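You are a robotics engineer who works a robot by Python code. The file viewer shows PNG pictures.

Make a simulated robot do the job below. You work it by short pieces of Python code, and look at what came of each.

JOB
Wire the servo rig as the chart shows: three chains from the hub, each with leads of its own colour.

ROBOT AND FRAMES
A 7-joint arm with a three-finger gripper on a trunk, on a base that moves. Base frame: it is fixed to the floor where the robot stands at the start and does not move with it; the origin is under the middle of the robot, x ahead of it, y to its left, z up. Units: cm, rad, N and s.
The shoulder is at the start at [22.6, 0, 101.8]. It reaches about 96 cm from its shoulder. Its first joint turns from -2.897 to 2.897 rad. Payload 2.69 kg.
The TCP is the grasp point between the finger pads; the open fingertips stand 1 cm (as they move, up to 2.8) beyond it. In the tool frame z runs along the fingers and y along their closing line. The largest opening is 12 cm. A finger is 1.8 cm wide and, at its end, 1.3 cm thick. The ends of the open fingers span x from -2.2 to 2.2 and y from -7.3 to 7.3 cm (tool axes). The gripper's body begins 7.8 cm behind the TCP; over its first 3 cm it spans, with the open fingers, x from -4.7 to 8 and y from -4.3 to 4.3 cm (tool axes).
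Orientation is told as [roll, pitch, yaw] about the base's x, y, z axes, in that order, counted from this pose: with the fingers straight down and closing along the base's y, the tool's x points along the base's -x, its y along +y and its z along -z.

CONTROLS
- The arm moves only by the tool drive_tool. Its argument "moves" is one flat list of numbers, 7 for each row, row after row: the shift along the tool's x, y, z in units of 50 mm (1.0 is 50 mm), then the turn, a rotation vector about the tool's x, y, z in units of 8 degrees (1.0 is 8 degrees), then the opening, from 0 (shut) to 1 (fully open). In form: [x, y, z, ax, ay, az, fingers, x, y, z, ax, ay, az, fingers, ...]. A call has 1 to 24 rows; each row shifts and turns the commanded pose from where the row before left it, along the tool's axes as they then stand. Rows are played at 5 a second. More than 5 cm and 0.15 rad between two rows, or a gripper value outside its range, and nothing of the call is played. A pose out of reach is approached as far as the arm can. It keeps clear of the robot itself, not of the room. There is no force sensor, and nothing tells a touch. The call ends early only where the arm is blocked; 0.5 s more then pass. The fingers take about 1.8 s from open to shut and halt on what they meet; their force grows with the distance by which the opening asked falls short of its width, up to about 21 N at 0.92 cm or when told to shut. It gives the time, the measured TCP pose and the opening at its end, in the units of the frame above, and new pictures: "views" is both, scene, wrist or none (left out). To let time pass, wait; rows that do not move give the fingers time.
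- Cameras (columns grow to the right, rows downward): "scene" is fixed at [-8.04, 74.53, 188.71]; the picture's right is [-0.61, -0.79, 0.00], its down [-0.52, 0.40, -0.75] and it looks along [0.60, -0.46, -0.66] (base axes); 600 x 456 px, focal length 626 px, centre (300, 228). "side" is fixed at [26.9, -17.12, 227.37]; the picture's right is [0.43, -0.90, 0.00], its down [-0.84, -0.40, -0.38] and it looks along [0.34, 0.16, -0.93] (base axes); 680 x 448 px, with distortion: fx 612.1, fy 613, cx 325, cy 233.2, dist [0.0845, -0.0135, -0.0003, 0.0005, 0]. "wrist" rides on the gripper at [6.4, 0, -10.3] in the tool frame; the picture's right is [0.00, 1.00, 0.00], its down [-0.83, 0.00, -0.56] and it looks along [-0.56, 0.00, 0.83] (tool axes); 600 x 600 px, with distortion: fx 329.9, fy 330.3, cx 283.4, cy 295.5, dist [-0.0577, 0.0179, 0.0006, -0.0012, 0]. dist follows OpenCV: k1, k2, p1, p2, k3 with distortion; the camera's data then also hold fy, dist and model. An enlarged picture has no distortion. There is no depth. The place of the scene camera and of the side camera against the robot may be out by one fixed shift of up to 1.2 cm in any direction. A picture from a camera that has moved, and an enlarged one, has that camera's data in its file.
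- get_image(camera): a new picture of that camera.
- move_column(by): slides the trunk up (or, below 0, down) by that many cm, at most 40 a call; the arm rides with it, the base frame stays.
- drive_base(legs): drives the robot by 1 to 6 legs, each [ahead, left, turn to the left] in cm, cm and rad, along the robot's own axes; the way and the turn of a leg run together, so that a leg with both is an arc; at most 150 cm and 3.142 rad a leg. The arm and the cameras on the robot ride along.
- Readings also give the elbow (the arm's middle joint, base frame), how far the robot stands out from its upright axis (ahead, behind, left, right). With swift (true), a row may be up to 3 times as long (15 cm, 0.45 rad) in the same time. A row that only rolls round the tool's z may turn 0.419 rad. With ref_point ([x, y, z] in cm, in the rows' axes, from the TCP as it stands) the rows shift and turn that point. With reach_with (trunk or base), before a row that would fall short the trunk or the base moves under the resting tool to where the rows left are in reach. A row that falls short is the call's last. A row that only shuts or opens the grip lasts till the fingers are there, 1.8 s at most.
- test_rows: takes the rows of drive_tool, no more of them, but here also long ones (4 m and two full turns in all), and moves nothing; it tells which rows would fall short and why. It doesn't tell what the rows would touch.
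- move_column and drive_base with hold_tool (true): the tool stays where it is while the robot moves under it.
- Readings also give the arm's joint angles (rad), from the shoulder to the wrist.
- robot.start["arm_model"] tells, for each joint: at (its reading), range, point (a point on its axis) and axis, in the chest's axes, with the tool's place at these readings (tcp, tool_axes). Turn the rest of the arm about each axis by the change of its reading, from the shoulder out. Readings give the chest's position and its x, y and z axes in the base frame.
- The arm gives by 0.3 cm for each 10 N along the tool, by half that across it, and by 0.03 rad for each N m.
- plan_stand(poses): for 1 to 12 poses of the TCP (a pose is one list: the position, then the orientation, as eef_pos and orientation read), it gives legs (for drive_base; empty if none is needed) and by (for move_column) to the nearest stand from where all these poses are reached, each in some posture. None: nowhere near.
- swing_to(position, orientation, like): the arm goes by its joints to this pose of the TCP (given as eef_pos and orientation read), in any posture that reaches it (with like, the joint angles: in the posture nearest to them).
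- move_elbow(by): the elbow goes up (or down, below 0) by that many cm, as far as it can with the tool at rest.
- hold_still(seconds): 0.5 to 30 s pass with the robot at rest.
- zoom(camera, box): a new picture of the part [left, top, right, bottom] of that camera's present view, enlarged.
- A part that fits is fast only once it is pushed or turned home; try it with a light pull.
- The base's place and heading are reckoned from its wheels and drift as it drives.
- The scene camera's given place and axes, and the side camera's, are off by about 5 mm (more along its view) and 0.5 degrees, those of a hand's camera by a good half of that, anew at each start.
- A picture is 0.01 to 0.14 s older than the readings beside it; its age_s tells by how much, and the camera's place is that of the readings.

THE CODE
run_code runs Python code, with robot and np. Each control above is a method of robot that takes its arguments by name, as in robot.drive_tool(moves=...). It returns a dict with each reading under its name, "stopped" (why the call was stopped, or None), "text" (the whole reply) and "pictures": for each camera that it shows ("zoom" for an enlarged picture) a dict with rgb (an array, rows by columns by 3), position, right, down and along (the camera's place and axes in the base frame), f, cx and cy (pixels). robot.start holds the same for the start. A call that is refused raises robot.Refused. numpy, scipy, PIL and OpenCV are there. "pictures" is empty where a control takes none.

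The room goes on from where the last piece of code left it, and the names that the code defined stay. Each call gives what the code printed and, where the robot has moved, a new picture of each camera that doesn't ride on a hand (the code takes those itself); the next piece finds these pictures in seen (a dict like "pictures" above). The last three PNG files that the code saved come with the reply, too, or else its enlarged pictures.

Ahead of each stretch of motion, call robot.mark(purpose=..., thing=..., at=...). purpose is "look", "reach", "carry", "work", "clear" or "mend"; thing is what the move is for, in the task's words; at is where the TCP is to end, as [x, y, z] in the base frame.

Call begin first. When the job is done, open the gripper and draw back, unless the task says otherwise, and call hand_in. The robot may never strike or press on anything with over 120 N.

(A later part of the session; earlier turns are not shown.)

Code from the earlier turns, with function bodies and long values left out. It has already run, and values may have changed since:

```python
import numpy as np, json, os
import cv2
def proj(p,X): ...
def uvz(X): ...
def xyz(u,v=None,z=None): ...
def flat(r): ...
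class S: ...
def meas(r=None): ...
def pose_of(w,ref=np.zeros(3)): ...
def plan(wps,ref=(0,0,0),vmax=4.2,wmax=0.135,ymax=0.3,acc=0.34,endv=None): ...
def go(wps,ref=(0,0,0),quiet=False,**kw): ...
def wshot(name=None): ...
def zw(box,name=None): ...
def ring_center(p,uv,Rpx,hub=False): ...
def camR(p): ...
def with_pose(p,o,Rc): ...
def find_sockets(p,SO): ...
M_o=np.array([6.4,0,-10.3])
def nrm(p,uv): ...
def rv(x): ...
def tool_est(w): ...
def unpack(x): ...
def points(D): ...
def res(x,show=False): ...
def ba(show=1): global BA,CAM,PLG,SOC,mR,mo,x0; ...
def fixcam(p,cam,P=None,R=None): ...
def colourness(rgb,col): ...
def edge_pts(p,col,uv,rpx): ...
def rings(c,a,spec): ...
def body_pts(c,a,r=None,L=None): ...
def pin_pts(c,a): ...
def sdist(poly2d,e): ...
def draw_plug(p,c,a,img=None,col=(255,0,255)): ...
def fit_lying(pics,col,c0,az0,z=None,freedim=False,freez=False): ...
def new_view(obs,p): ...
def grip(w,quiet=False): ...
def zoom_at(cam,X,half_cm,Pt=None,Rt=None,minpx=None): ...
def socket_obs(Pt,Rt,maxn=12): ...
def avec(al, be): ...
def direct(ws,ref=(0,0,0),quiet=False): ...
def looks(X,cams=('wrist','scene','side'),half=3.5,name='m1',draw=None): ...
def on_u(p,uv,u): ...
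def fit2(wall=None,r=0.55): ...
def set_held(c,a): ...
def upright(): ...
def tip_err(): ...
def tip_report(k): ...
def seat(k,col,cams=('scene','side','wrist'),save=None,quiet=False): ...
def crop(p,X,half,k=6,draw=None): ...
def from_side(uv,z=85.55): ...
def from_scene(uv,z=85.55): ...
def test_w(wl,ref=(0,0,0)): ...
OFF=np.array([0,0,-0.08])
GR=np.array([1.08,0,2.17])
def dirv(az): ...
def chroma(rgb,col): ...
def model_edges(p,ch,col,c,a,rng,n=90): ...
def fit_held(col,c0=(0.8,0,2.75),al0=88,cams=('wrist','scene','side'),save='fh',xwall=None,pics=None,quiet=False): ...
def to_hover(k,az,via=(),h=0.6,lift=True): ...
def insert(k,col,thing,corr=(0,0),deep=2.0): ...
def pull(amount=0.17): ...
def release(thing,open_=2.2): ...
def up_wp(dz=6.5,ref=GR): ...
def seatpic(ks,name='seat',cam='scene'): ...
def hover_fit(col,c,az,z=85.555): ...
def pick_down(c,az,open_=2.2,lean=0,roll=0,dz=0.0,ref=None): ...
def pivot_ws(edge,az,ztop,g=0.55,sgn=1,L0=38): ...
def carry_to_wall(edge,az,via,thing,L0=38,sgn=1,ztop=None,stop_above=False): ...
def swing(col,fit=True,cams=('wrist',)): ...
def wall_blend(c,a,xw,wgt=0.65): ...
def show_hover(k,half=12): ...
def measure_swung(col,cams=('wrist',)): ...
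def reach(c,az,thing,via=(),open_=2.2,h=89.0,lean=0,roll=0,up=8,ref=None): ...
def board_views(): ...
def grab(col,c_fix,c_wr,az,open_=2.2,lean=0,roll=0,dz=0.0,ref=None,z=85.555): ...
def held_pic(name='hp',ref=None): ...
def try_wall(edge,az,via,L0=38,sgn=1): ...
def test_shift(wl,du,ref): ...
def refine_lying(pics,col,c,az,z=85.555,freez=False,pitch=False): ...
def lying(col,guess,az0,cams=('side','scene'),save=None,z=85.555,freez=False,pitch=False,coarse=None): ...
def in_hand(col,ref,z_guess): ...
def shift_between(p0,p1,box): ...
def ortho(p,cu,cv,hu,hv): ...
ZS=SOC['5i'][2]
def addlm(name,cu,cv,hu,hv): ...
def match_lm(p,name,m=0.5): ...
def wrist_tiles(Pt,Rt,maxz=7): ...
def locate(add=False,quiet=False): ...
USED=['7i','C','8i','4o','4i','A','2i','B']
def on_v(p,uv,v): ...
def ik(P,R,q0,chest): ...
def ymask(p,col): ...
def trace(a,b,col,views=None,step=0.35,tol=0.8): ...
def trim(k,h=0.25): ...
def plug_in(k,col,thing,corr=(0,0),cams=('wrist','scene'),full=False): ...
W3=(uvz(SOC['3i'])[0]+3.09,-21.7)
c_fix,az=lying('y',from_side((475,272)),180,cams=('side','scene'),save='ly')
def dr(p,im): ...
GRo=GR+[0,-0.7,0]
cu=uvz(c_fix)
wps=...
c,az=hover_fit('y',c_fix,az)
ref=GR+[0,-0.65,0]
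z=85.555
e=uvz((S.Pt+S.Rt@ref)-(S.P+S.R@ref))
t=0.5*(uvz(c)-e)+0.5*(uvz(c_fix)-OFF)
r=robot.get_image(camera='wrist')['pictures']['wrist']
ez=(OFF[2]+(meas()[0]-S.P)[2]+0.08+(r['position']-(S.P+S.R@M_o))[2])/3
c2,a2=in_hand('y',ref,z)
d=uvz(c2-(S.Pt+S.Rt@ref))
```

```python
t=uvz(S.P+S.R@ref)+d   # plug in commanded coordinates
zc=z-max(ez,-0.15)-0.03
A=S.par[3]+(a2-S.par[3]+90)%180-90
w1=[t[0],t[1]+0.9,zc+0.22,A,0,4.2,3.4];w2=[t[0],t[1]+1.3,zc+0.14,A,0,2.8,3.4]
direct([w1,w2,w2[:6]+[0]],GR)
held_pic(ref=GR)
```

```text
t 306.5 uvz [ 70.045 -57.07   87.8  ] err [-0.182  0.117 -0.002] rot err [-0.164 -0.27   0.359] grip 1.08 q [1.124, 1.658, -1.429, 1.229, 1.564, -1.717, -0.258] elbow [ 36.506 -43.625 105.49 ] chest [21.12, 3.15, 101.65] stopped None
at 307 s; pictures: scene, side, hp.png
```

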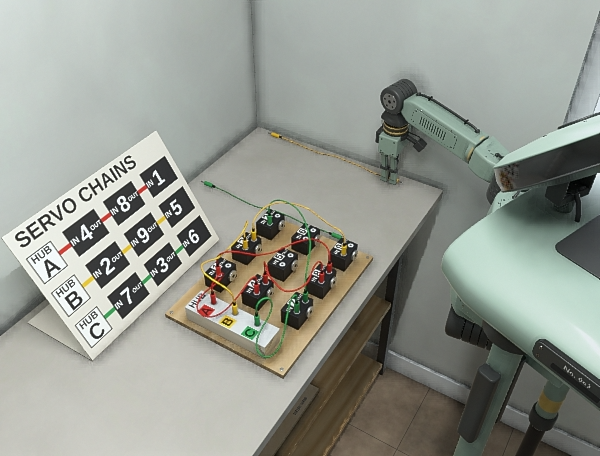

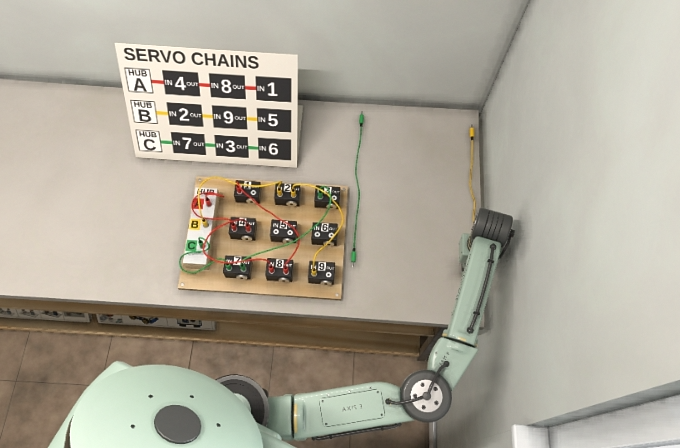

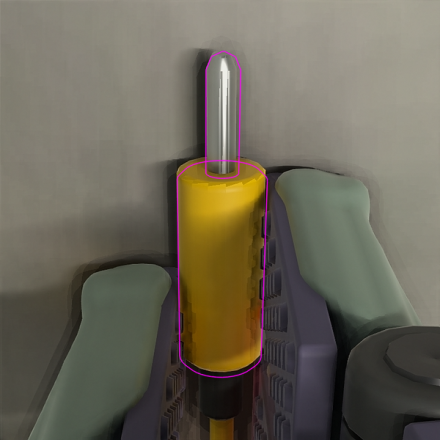

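```python
W9R=(65.4,uvz(SOC['9o'])[1]-1.32);print(W9R)
lift=[[70,-55.5,98,180,9,3,0],[73,-52,113,180,24,0,0],[74,-47,121,178,35,0,0]]
for L0 in (38,30,24):
    v1=lift+[[70,-39,110,140,33,0,0],[66.2,-30.5,99,100,L0,0,0]]
    print(L0,try_wall(W9R,90,v1,L0=L0))
v2=lift+[[82,-36.5,111,180,36,0,0],[89.5,-24.5,99,180,38,0,0]]
print(try_wall(W3,180,v2))
def dr(p,im):
    for du in (-2,0,2): cv2.drawMarker(im,tuple(np.round(proj(p,xyz(W9R[0]+du,W9R[1],ZS-0.08))).astype(int)),(255,0,255),cv2.MARKER_CROSS,5)
    return im
o=looks(xyz(65,-23,90),cams=('scene','side'),half=4,draw=dr)
```

```text
(65.4, np.float64(-24.694110678135917))
38 (23, 'every row is in reach')
30 (23, 'every row is in reach')
24 (23, 'every row is in reach')
(22, 'every row is in reach')
at 307 s; pictures: scene, side, m1.png
```

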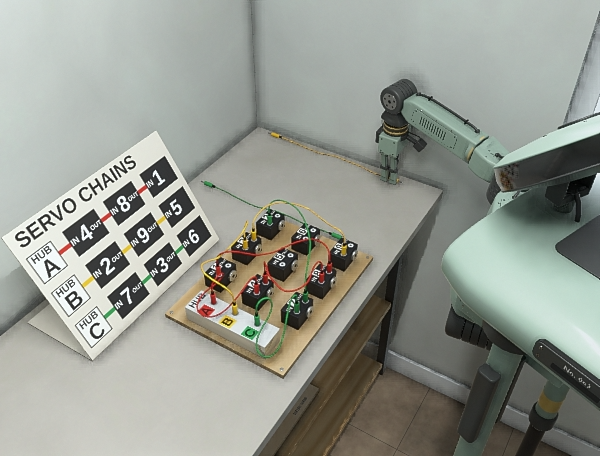

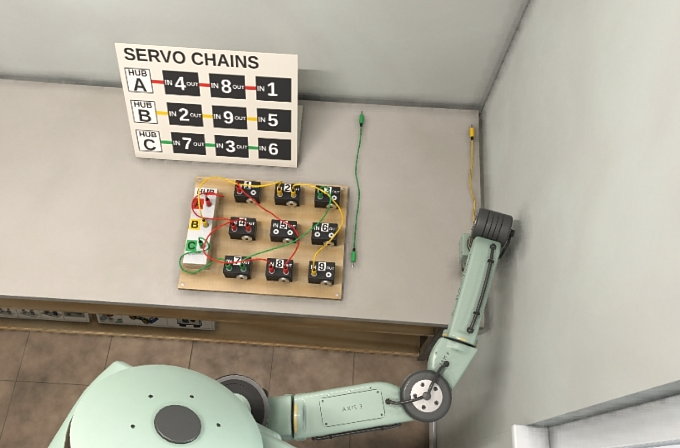

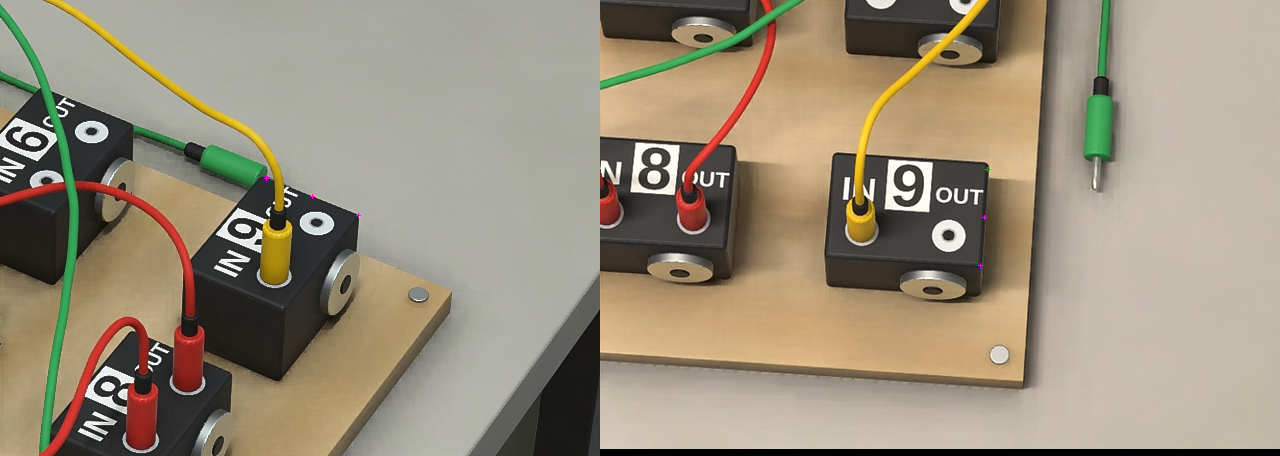

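```python
via=lift+[[70,-39,110,140,33,0,0],[66.2,-30.5,99,100,38,0,0]]
carry_to_wall(W9R,90,via,'yellow lead, first plug to servo 5 IN',stop_above=True)
o=looks(xyz(66,-24,94),half=13)
```

```text
rows 22
t 311.4 uvz [ 65.391 -27.012  96.44 ] err [-0.009  0.025  0.026] rot err [-0.141  0.125  0.481] grip 1.08 q [0.993, 2.056, -1.382, 2.239, 1.637, -1.918, 2.421] elbow [ 40.308 -38.424 118.97 ] chest [21.16, 3.21, 101.78] stopped None
locate O9 | true-cmd [ 0.025 -0.025 -0.015] rot [-0.002 -0.003  0.007] maxres 0.0
at 312 s; pictures: scene, side, m1.png
```

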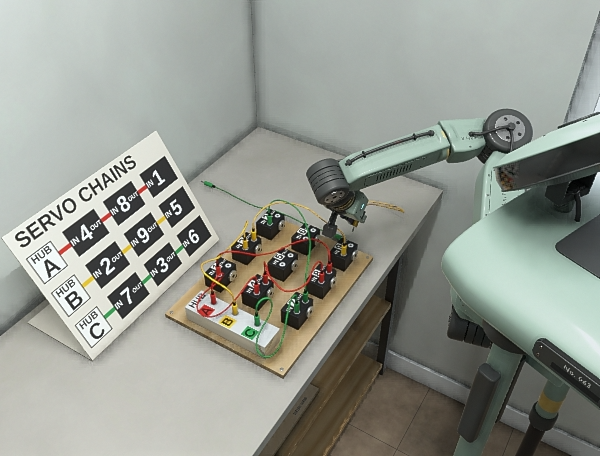

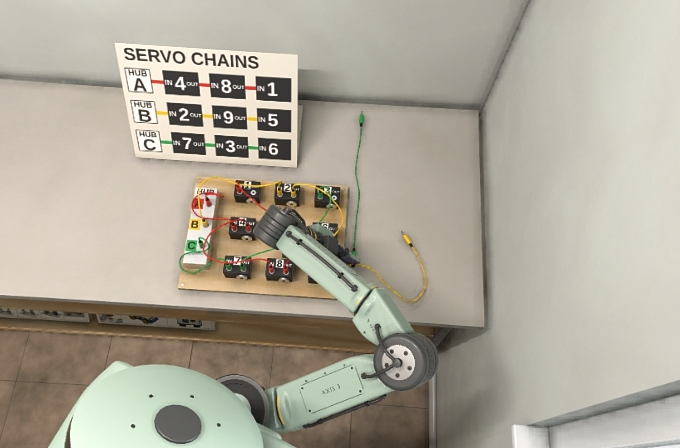

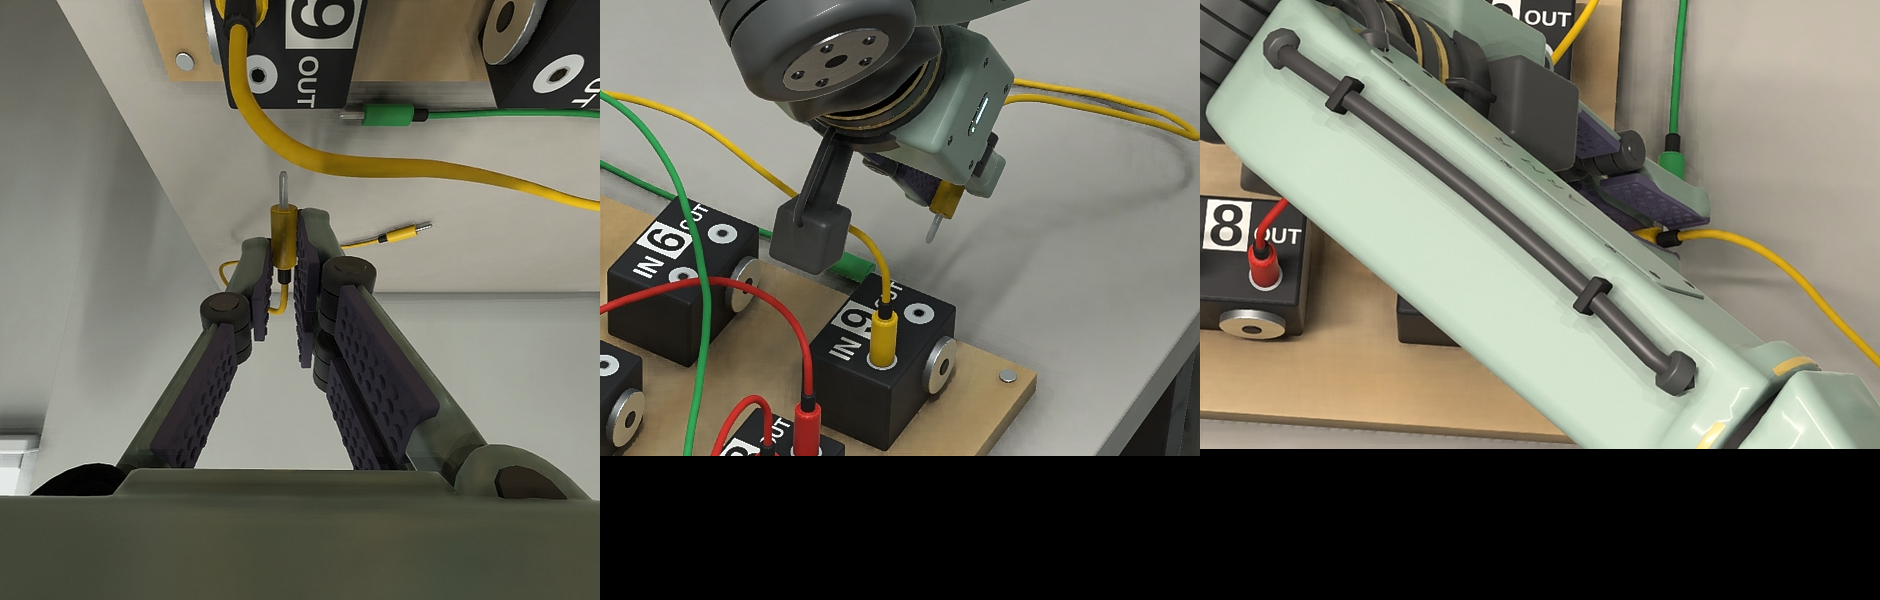

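```python
S.wall['thing']='yellow lead, first plug to servo 9 OUT'
swing('y',fit=False);measure_swung('y')
c,a=fit_held('y',S.c,88,cams=('wrist','scene'))
o=looks(xyz(66,-24,92),half=9)
```

```text
t 314.5 uvz [ 65.334 -26.047  94.67 ] err [-0.053 -0.166  0.043] rot err [-0.286 -0.116  0.494] grip 1.08 q [1.192, 1.81, -1.243, 2.077, 1.939, -1.728, 2.166] elbow [ 33.922 -42.738 111.26 ] chest [21.19, 3.22, 101.56] stopped None
locate 9o d9 O9 6i 6o d6 O6 | true-cmd [-0.122 -0.189  0.138] rot [-0.185 -0.044  0.248] maxres 0.014
pin by wall [1.071 0.113 5.165]
held c [ 0.678 -0.012  3.045] alpha,beta [81.6  0.1] tip [ 1.071 -0.006  5.716] n [78] med 0.041
mono x 0.99 wall x 1.091 -> c [ 0.722 -0.013  2.933] tip [ 1.115 -0.007  5.605]
held c [ 0.816 -0.009  2.746] alpha,beta [83.5 -0.2] tip [ 1.12  -0.016  5.428] n [78, 81] med 0.03
at 315 s; pictures: scene, side, fh.png, m1.png
```

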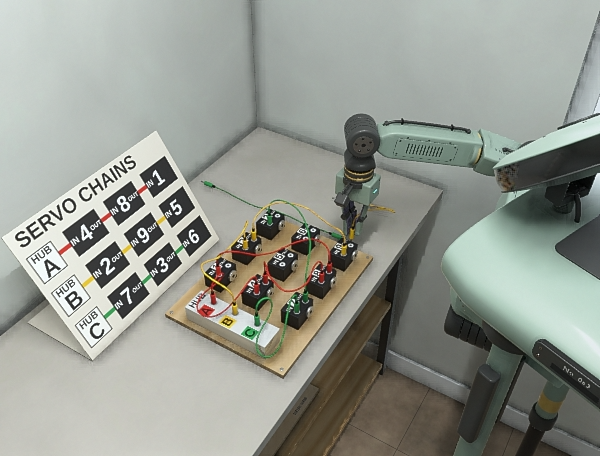

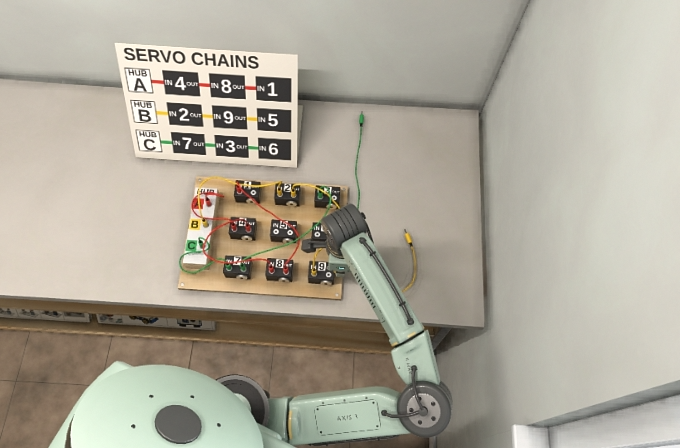

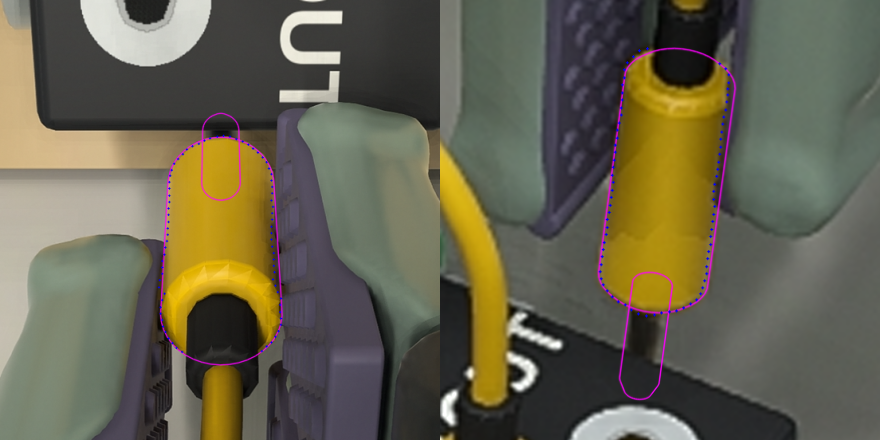

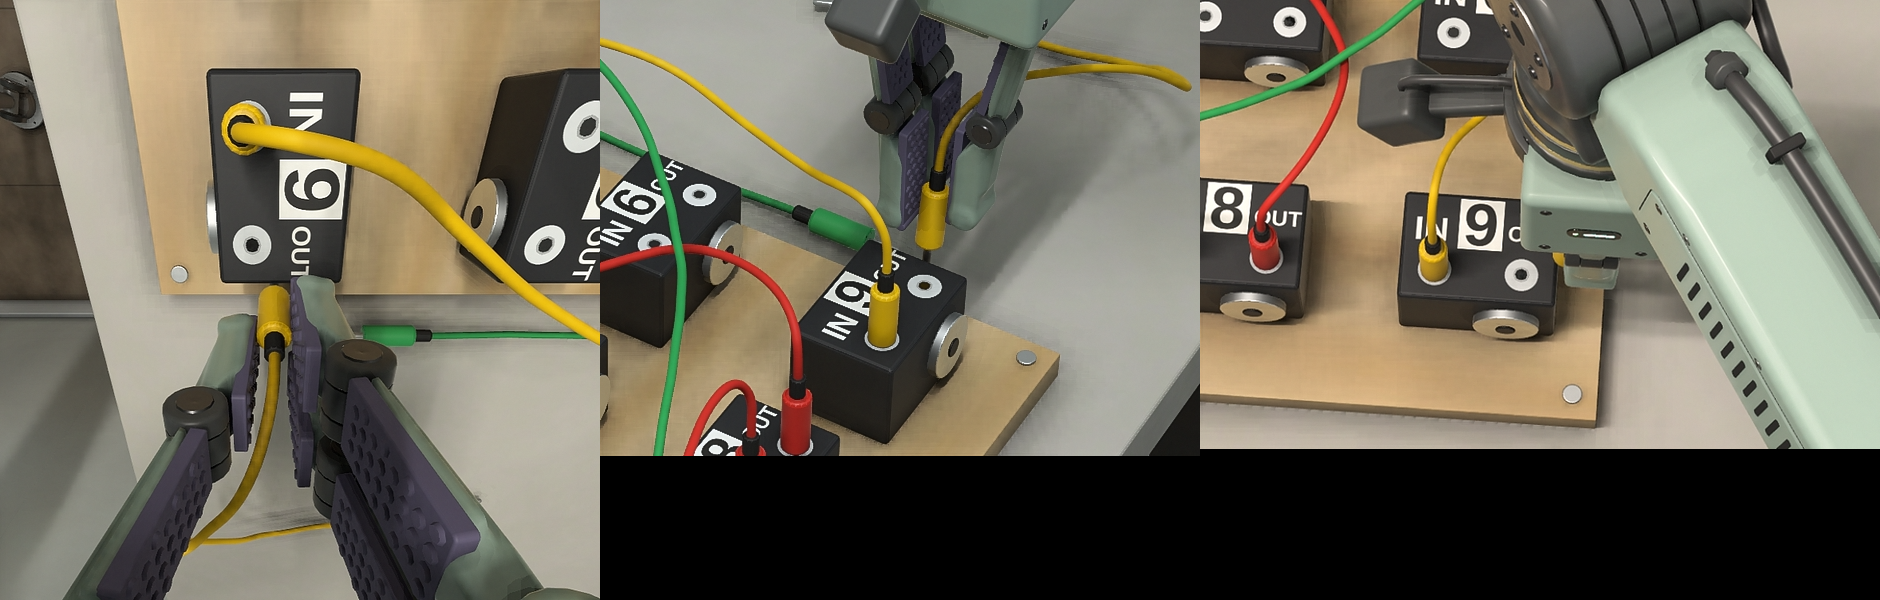

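```python
set_held(c,a)
robot.mark(purpose='carry',thing='yellow lead, first plug to servo 9 OUT',at=list(SOC['9o']+[0,0,6]))
to_hover('9o',97,h=0.45)
show_hover('9o')
```

```text
rows 4
t 315.9 uvz [ 64.545 -23.922  96.36 ] err [-0.046 -0.049  0.11 ] rot err [-0.19   0.003  0.336] grip 1.08 q [1.155, 1.878, -1.204, 2.145, 1.932, -1.752, 2.147] elbow [ 35.221 -42.091 113.88 ] chest [21.14, 3.17, 101.55] stopped None
locate I9 6i 6o d6 I6 O6 | true-cmd [-0.016  0.017  0.215] rot [-0.121 -0.017  0.2  ] maxres 0.015
tip - socket [-0.     0.017  0.745] axis [-0.001  0.    -1.   ]
at 316 s; pictures: scene, side, m1.png
```

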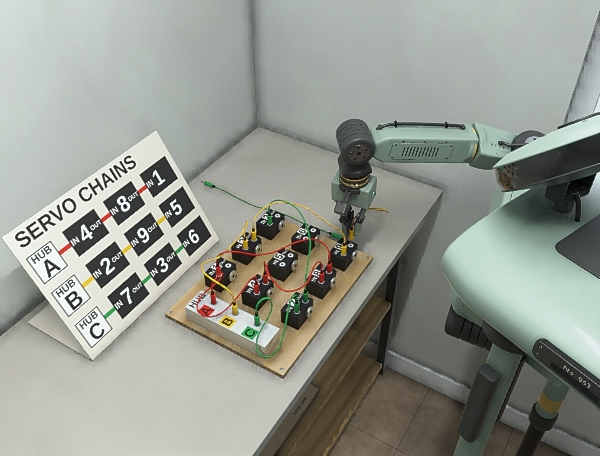

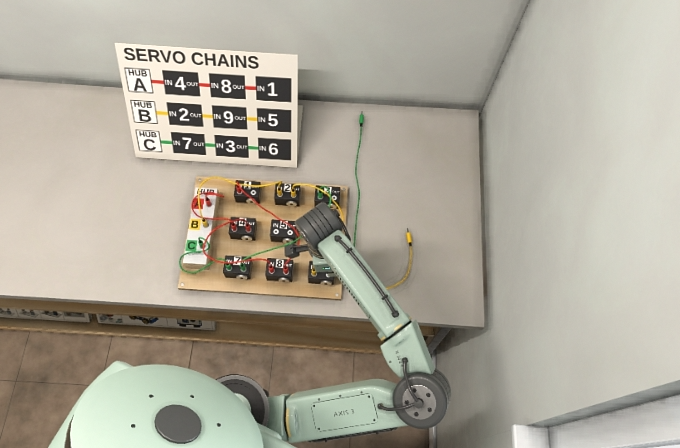

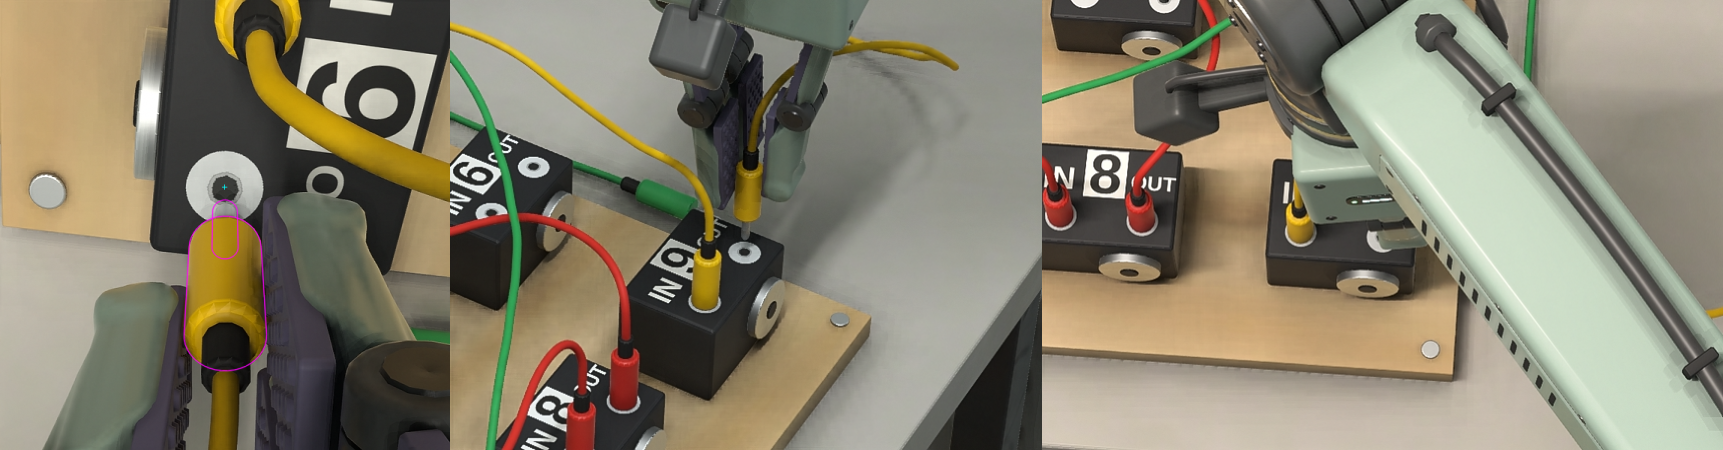

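```python
ok=plug_in('9o','y','yellow lead, first plug into servo 9 OUT');print(ok)
if ok: USED.append('9o')
c,az=lying('y',from_side((409,238)),5,cams=('side',),save='ly',coarse=True);print(uvz(c),az)
cu=uvz(c)
for A in (az,az+360):
    print(A,test_w([up_wp(8)[:6]+[2.2],[cu[0],cu[1],89,A,0,0,2.2],[cu[0],cu[1],85.6,A,0,0,2.2]],GR))
print(robot.start['arm_model'])
```

```text
locate 6o d9 I9 6i d6 O6 | true-cmd [-0.063  0.007  0.745] rot [-0.552 -0.058  0.401] maxres 0.016
tip - socket [-0.003 -0.009 -1.47 ] axis [ 0.008  0.    -1.   ]
held c [0.825 0.001 2.683] alpha,beta [84.1  0. ] tip [1.102 0.002 5.369] n [65, 79] med 0.019
lag 0.53 shoulder over socket [-0.001 -0.004 -0.01 ]
pull: hand rose -0.002 lag -0.17
True
plug [ 77.094 -42.583  85.555] az 10.2 pitch 0.0 n [90] med 0.013
[ 77.094 -42.583  85.555] 10.1994405107068
10.1994405107068 ('every row is in reach', [0, 1, 1, 2])
370.1994405107068 ('would fall short: row 6, 7 (row 6: joint 7 at its end (1 is at the shoulder); short by 1.1 cm and 0.192 rad; another posture of the arm reaches the last pose; with reach_with the robot looks for a place from which the rows are in reach)', [0, 1, 1, 1, 1, 1, 2])
{'at': [2.03767, 1.84935, -0.88104, 2.08497, 2.20034, -1.97955, 0.28274], 'range': [[-2.86234, 2.86234], [-1.15192, 2.16421], [-2.56563, 2.56563], [0.03491, 2.56563], [-2.86234, 2.86234], [-2.00713, 2.00713], [-3.00197, 3.00197]], 'point': [[10.0, 0.0, 10.0], [10.0, 0.0, 0.0], [5.33, -9.27, 2.97], [-2.87, -31.58, 12.06], [7.28, -31.6, 18.54], [28.85, -25.33, 28.27], [28.85, -25.33, 21.27]], 'axis': [[0.0, 0.0, -1.0], [-0.893, 0.4501, 0.0], [-0.4328, -0.8585, 0.275], [-0.4728, 0.4759, 0.7417], [0.8812, 0.256, 0.3975], [0.2789, -0.9603, 0.0001], [0.0, -0.0001, -1.0]], 'slides': [False, False, False, False, False, False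, False], 'tcp': [28.85, -25.34, 4.73], 'tool_axes': [[-1.0, 0.0001, 0.0], [0.0001, 1.0, -0.0001], [0.0, -0.0001, -1.0]]}
at 318 s; pictures: scene, side, fh.png, ly.png
```

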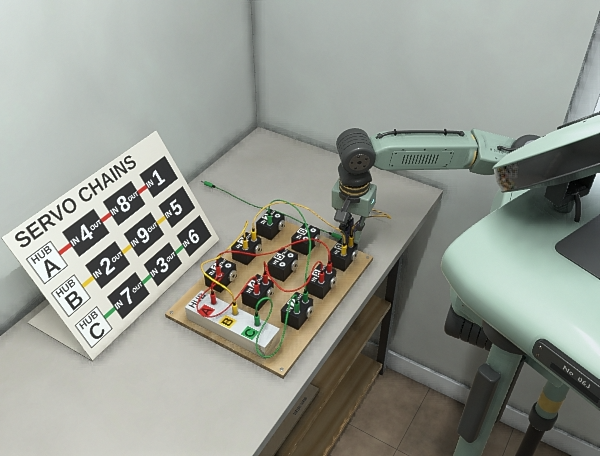

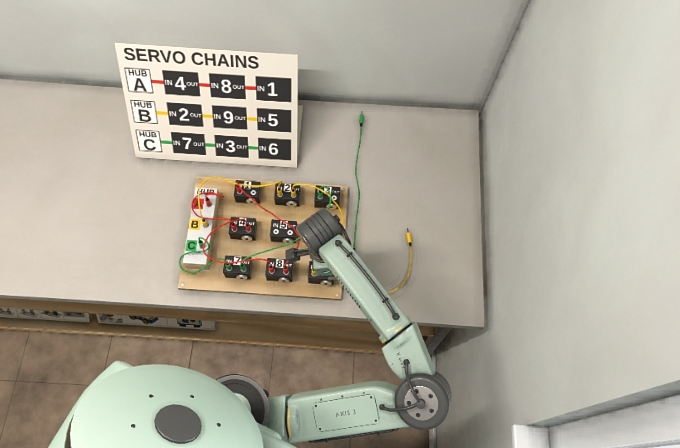

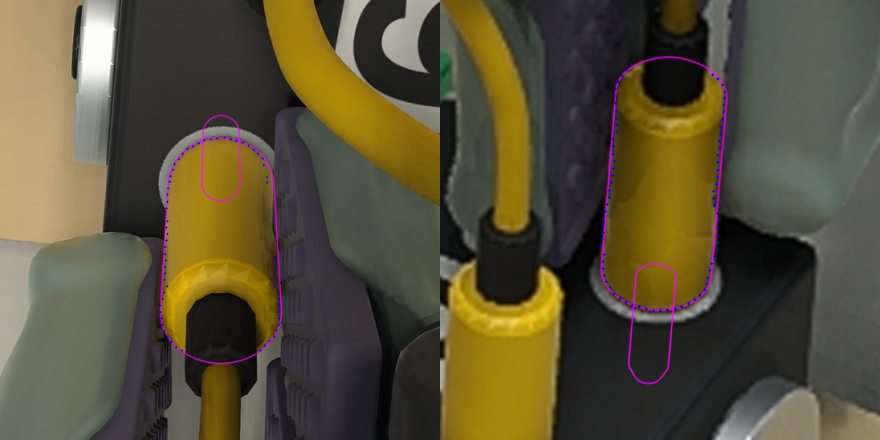

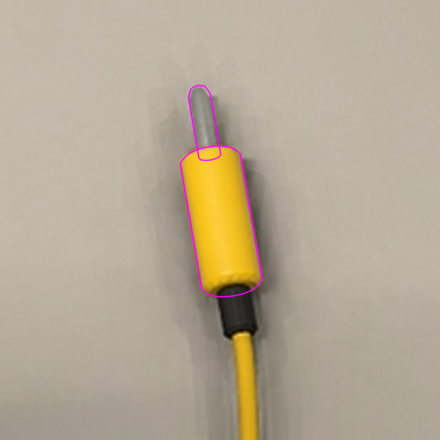

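```python
release('yellow lead, first plug in servo 9 OUT')
c_fix,az=lying('y',c,az,cams=('side',))
reach(c_fix,az,'yellow lead, second plug (for servo 5 IN)',via=[(69,-29,103,72),(75.5,-40,97,25)],up=8.5)
c_fix2,az2=lying('y',c_fix,az,cams=('scene',))
c,az=hover_fit('y',c_fix,az)
seatpic(['9i','9o'])
```

```text
plug [ 77.097 -42.583  85.555] az 10.5 pitch 0.0 n [90] med 0.012
rows 15
t 322.1 uvz [ 75.916 -42.679  91.03 ] err [-0.119  0.102 -0.14 ] rot err [-0.     0.229  0.106] grip 2.17 q [1.03, 1.899, -1.606, 1.456, 1.901, -1.571, 3.012] elbow [ 39.862 -41.198 113.   ] chest [21.16, 3.18, 101.85] stopped None
plug [ 77.093 -42.61   85.555] az 9.7 pitch 0.0 n [90] med 0.019
locate  | true-cmd [ 0.    0.   -0.08] rot [0. 0. 0.] maxres None
plug [ 77.322 -42.684  85.555] az 10.4 pitch 0.0 n [81] med 0.011
wrist - fixed [ 0.225 -0.101  0.   ] -0.1
at 322 s; pictures: scene, side, hv.png, seat.png
```

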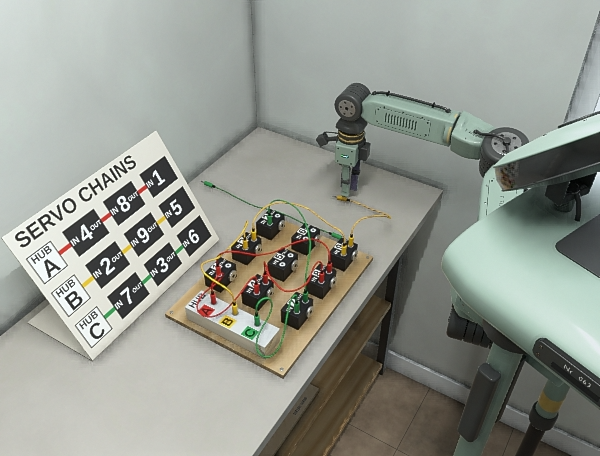

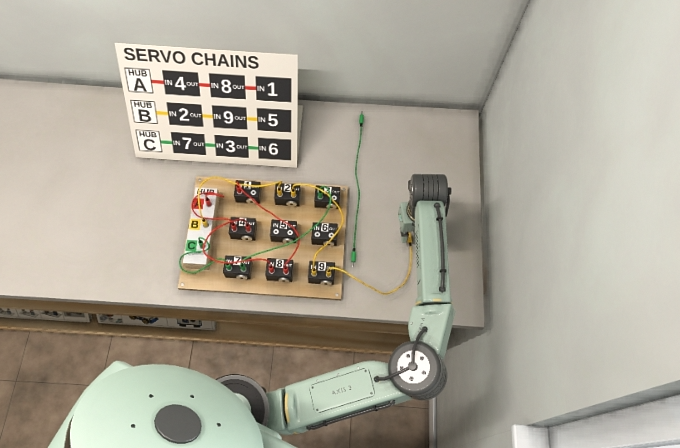

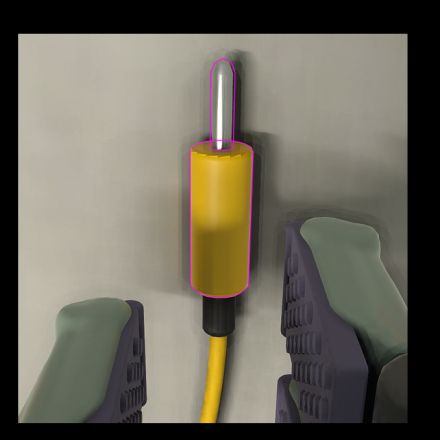

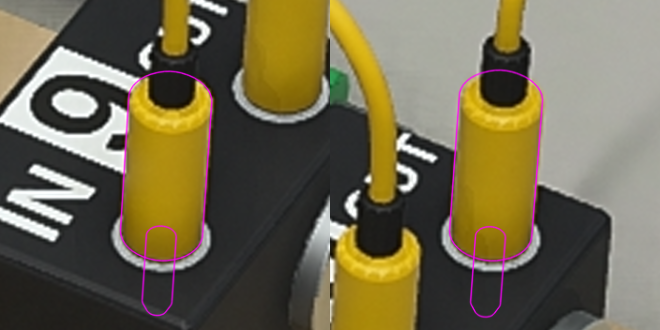

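```python
grab('y',c_fix,c,az)
W3R=(85.9,uvz(SOC['3o'])[1]-1.33);print(W3R)
via=[(80,-39,94.5,35,8),(84.5,-32.5,97,72,28)]
print(try_wall(W3R,90,via))
```

```text
plug - grip point [-0.061  0.033 -0.417] az 10.6 ez -0.01
t 324.0 uvz [ 76.038 -42.918  87.7  ] err [-0.049 -0.119 -0.008] rot err [-0.057  0.172  0.034] grip 1.03 q [1.025, 1.89, -1.679, 1.475, 1.897, -1.496, 3.011] elbow [ 39.709 -41.568 112.78 ] chest [21.15, 3.18, 101.82] stopped None
(85.9, np.float64(-24.705515773632676))
(15, 'every row is in reach')
at 324 s; pictures: scene, side, hv.png, hp.png
```

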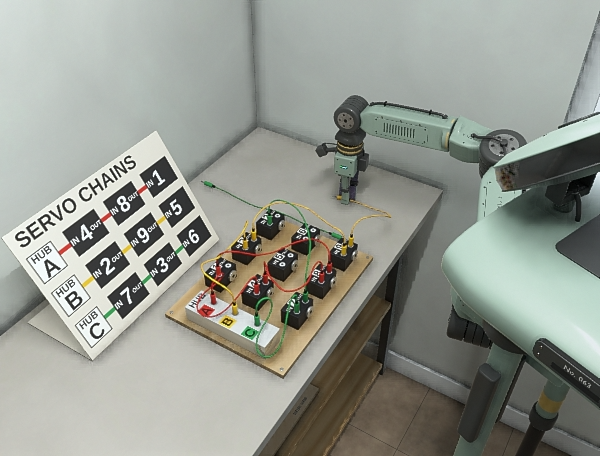

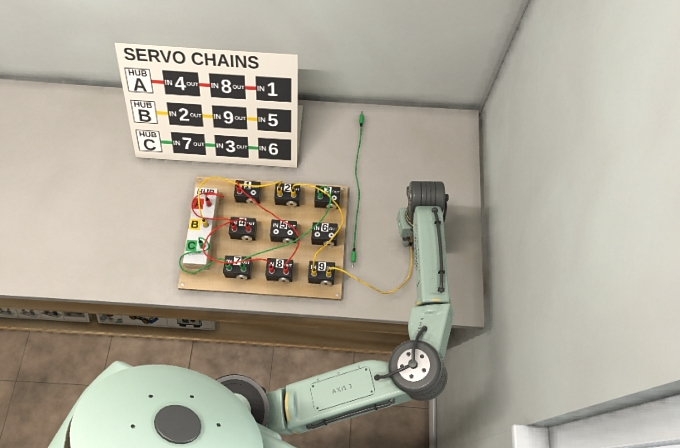

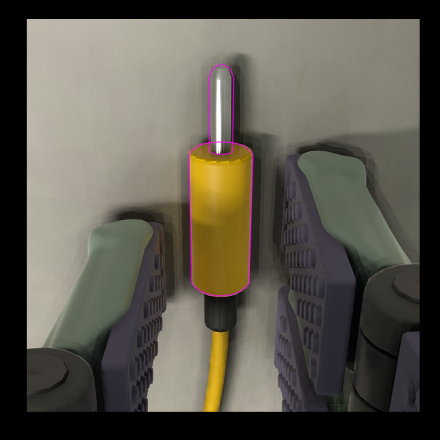

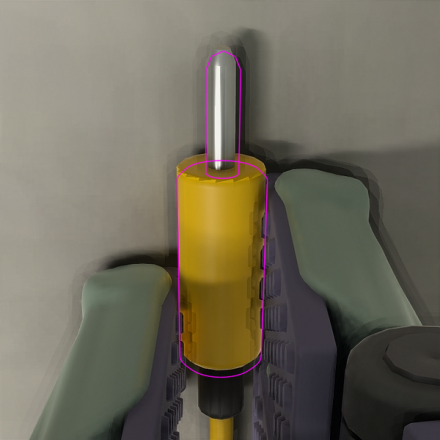

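```python
carry_to_wall(W3R,90,via,'yellow lead, second plug to servo 5 IN',stop_above=True)
def dr(p,im):
    for du in (-2,0,1.5): cv2.drawMarker(im,tuple(np.round(proj(p,xyz(W3R[0]+du,W3R[1],ZS-0.08))).astype(int)),(255,0,255),cv2.MARKER_CROSS,7)
    return im
o=looks(xyz(85,-24,93),half=12,draw=dr)
```

```text
rows 14
t 327.4 uvz [ 85.822 -27.075  96.6  ] err [-0.078 -0.027  0.186] rot err [-0.027  0.183  0.481] grip 1.03 q [0.478, 2.058, -1.747, 1.511, 1.517, -1.812, 2.135] elbow [ 53.995 -29.923 117.84 ] chest [21.18, 3.3, 101.68] stopped None
locate O3 | true-cmd [-0.131 -0.091  0.108] rot [ 0.013 -0.012 -0.029] maxres 0.0
at 327 s; pictures: scene, side, m1.png
```

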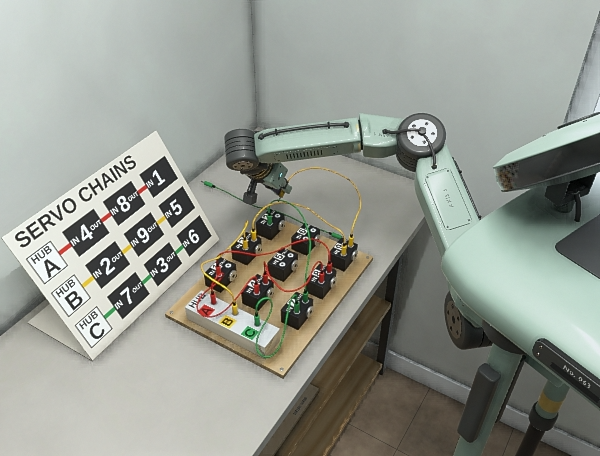

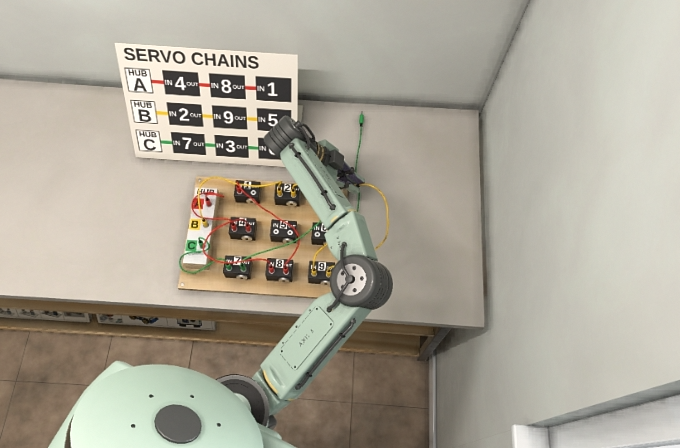

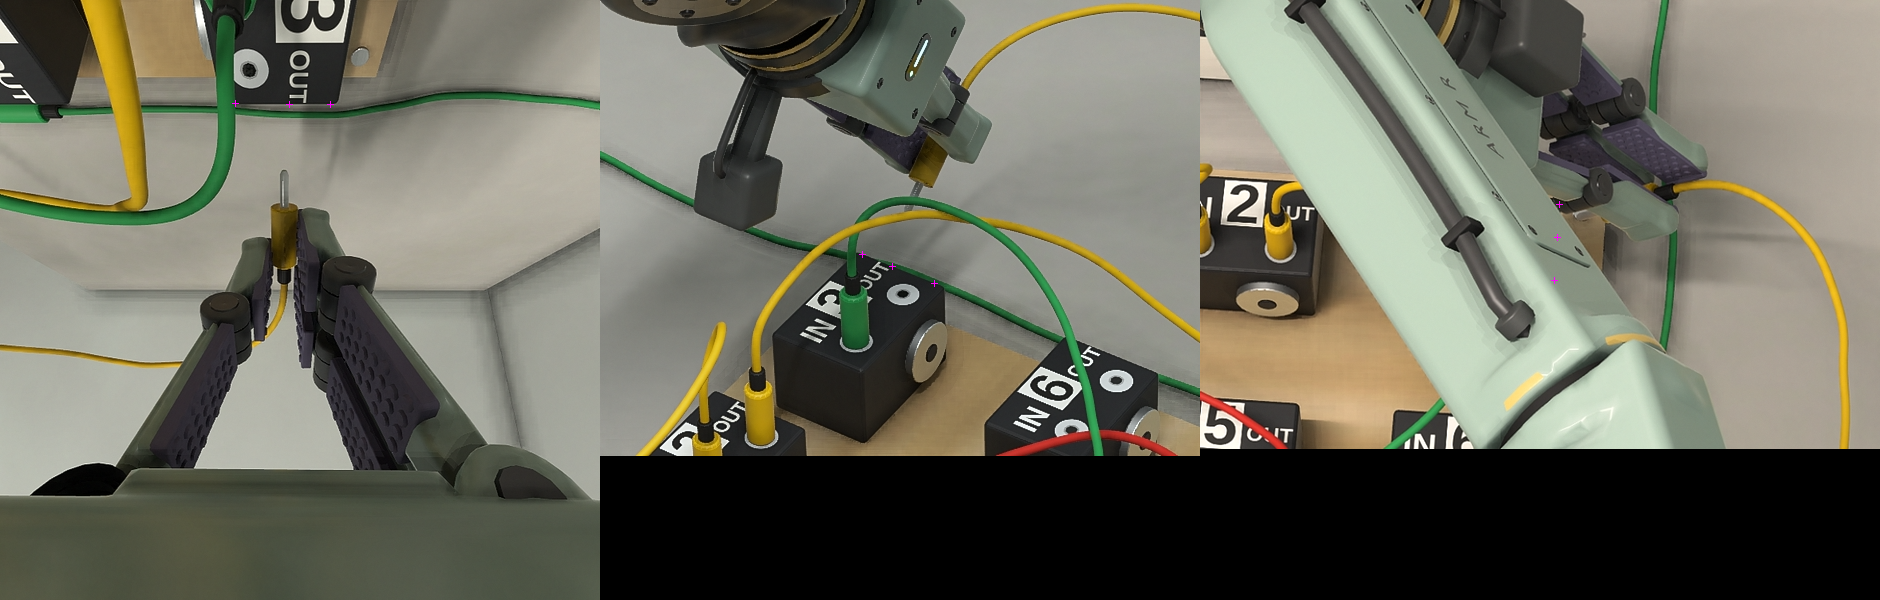

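```python
swing('y',fit=False);measure_swung('y')
c,a=fit_held('y',S.c,86,cams=('wrist','scene'))
o=looks(xyz(80,-22,94),half=16)
```

```text
t 330.2 uvz [ 85.767 -25.994  94.72 ] err [-0.199 -0.134  0.154] rot err [-0.229 -0.115  0.265] grip 1.03 q [0.648, 1.864, -1.487, 1.349, 1.838, -1.707, 1.943] elbow [ 51.123 -35.547 112.3  ] chest [21.16, 3.22, 101.68] stopped None
locate 3o d3 I3 O3 6o d6 O6 | true-cmd [-0.093 -0.211  0.236] rot [-0.351 -0.04   0.296] maxres 0.023
pin by wall [ 1.058 -0.01   5.202]
held c [ 0.855 -0.009  2.689] alpha,beta [84.9  0.2] tip [1.097 0.002 5.378] n [61] med 0.022
mono x 1.081 wall x 1.078 -> c [ 0.854 -0.009  2.692] tip [1.096 0.002 5.381]
held c [ 0.903 -0.006  2.587] alpha,beta [85.6  0.2] tip [1.109 0.003 5.28 ] n [62, 64] med 0.025
at 330 s; pictures: scene, side, fh.png, m1.png
```

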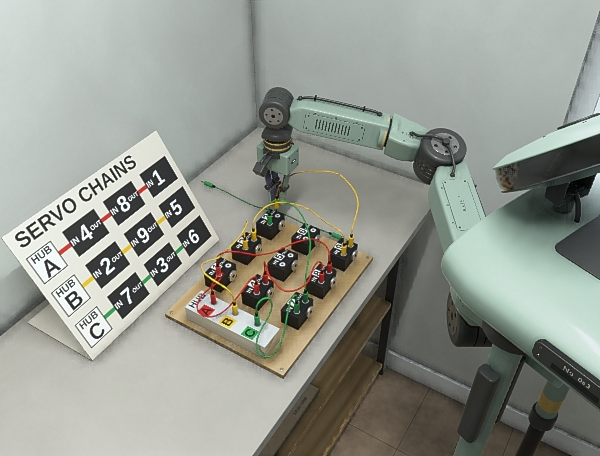

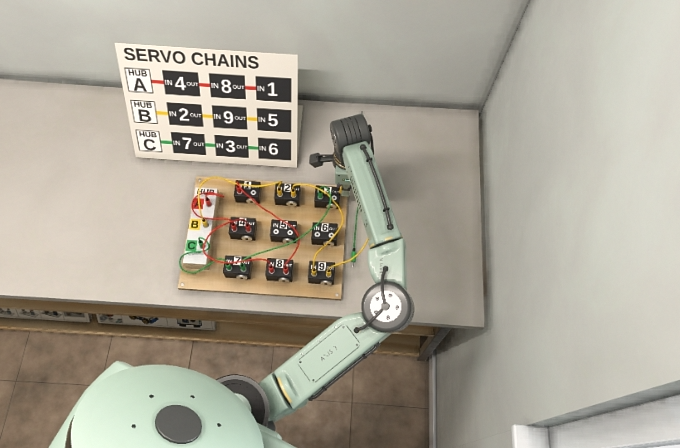

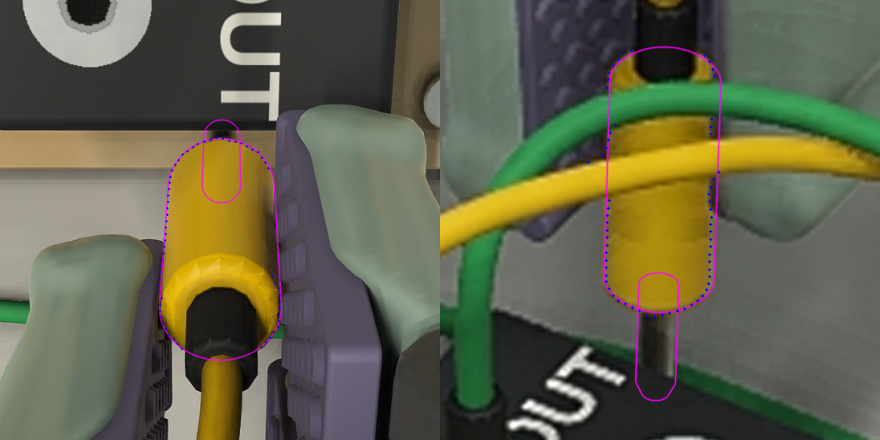

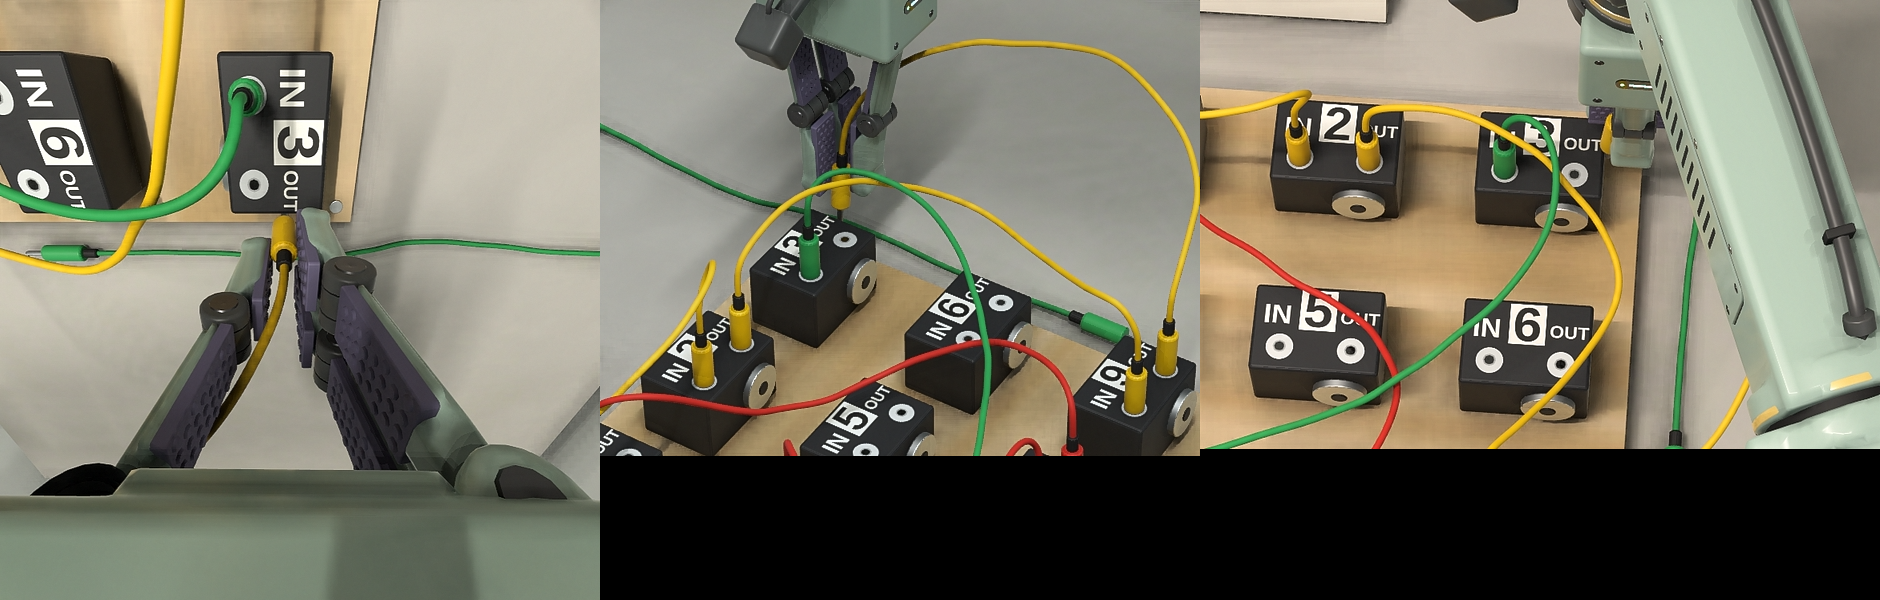

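```python
set_held(c,a);lean,roll=upright()
vv=[(85.7,-25.6,97.5,90),(81,-19.5,100.5,82),(75.2,-10.8,97,74)]
print(test_w([list(v)+[lean,roll,0] for v in vv]+[[74.5,-9.95,ZS,72,lean,roll,0],[74.5,-9.95,ZS-2,72,lean,roll,0]],S.tip))
robot.mark(purpose='carry',thing='yellow lead, second plug to servo 5 IN',at=list(SOC['5i']+[0,0,6]))
to_hover('5i',72,via=vv,h=0.45)
c,a=fit_held('y',S.c,86,cams=('wrist','scene'));show_hover('5i')
```

```text
('every row is in reach', [0, 1, 2, 3, 4])
rows 11
t 332.8 uvz [ 74.385 -10.662  95.89 ] err [ 0.036 -0.013 -0.188] rot err [0.072 0.215 0.182] grip 1.03 q [0.674, 1.963, -1.381, 1.878, 1.986, -1.691, 2.772] elbow [ 49.717 -35.08  116.09 ] chest [21.18, 3.24, 101.62] stopped None
locate I5 d8 I8 O8 O7 I2 3o I3 O9 | true-cmd [-0.012 -0.075 -0.118] rot [-0.043  0.248  0.142] maxres 0.009
tip - socket [ 0.002 -0.055  0.415] axis [-0.004  0.007 -1.   ]
held c [ 0.905 -0.003  2.605] alpha,beta [86.6  0.1] tip [1.065 0.003 5.301] n [59, 73] med 0.024
at 333 s; pictures: scene, side, fh.png, m1.png
```

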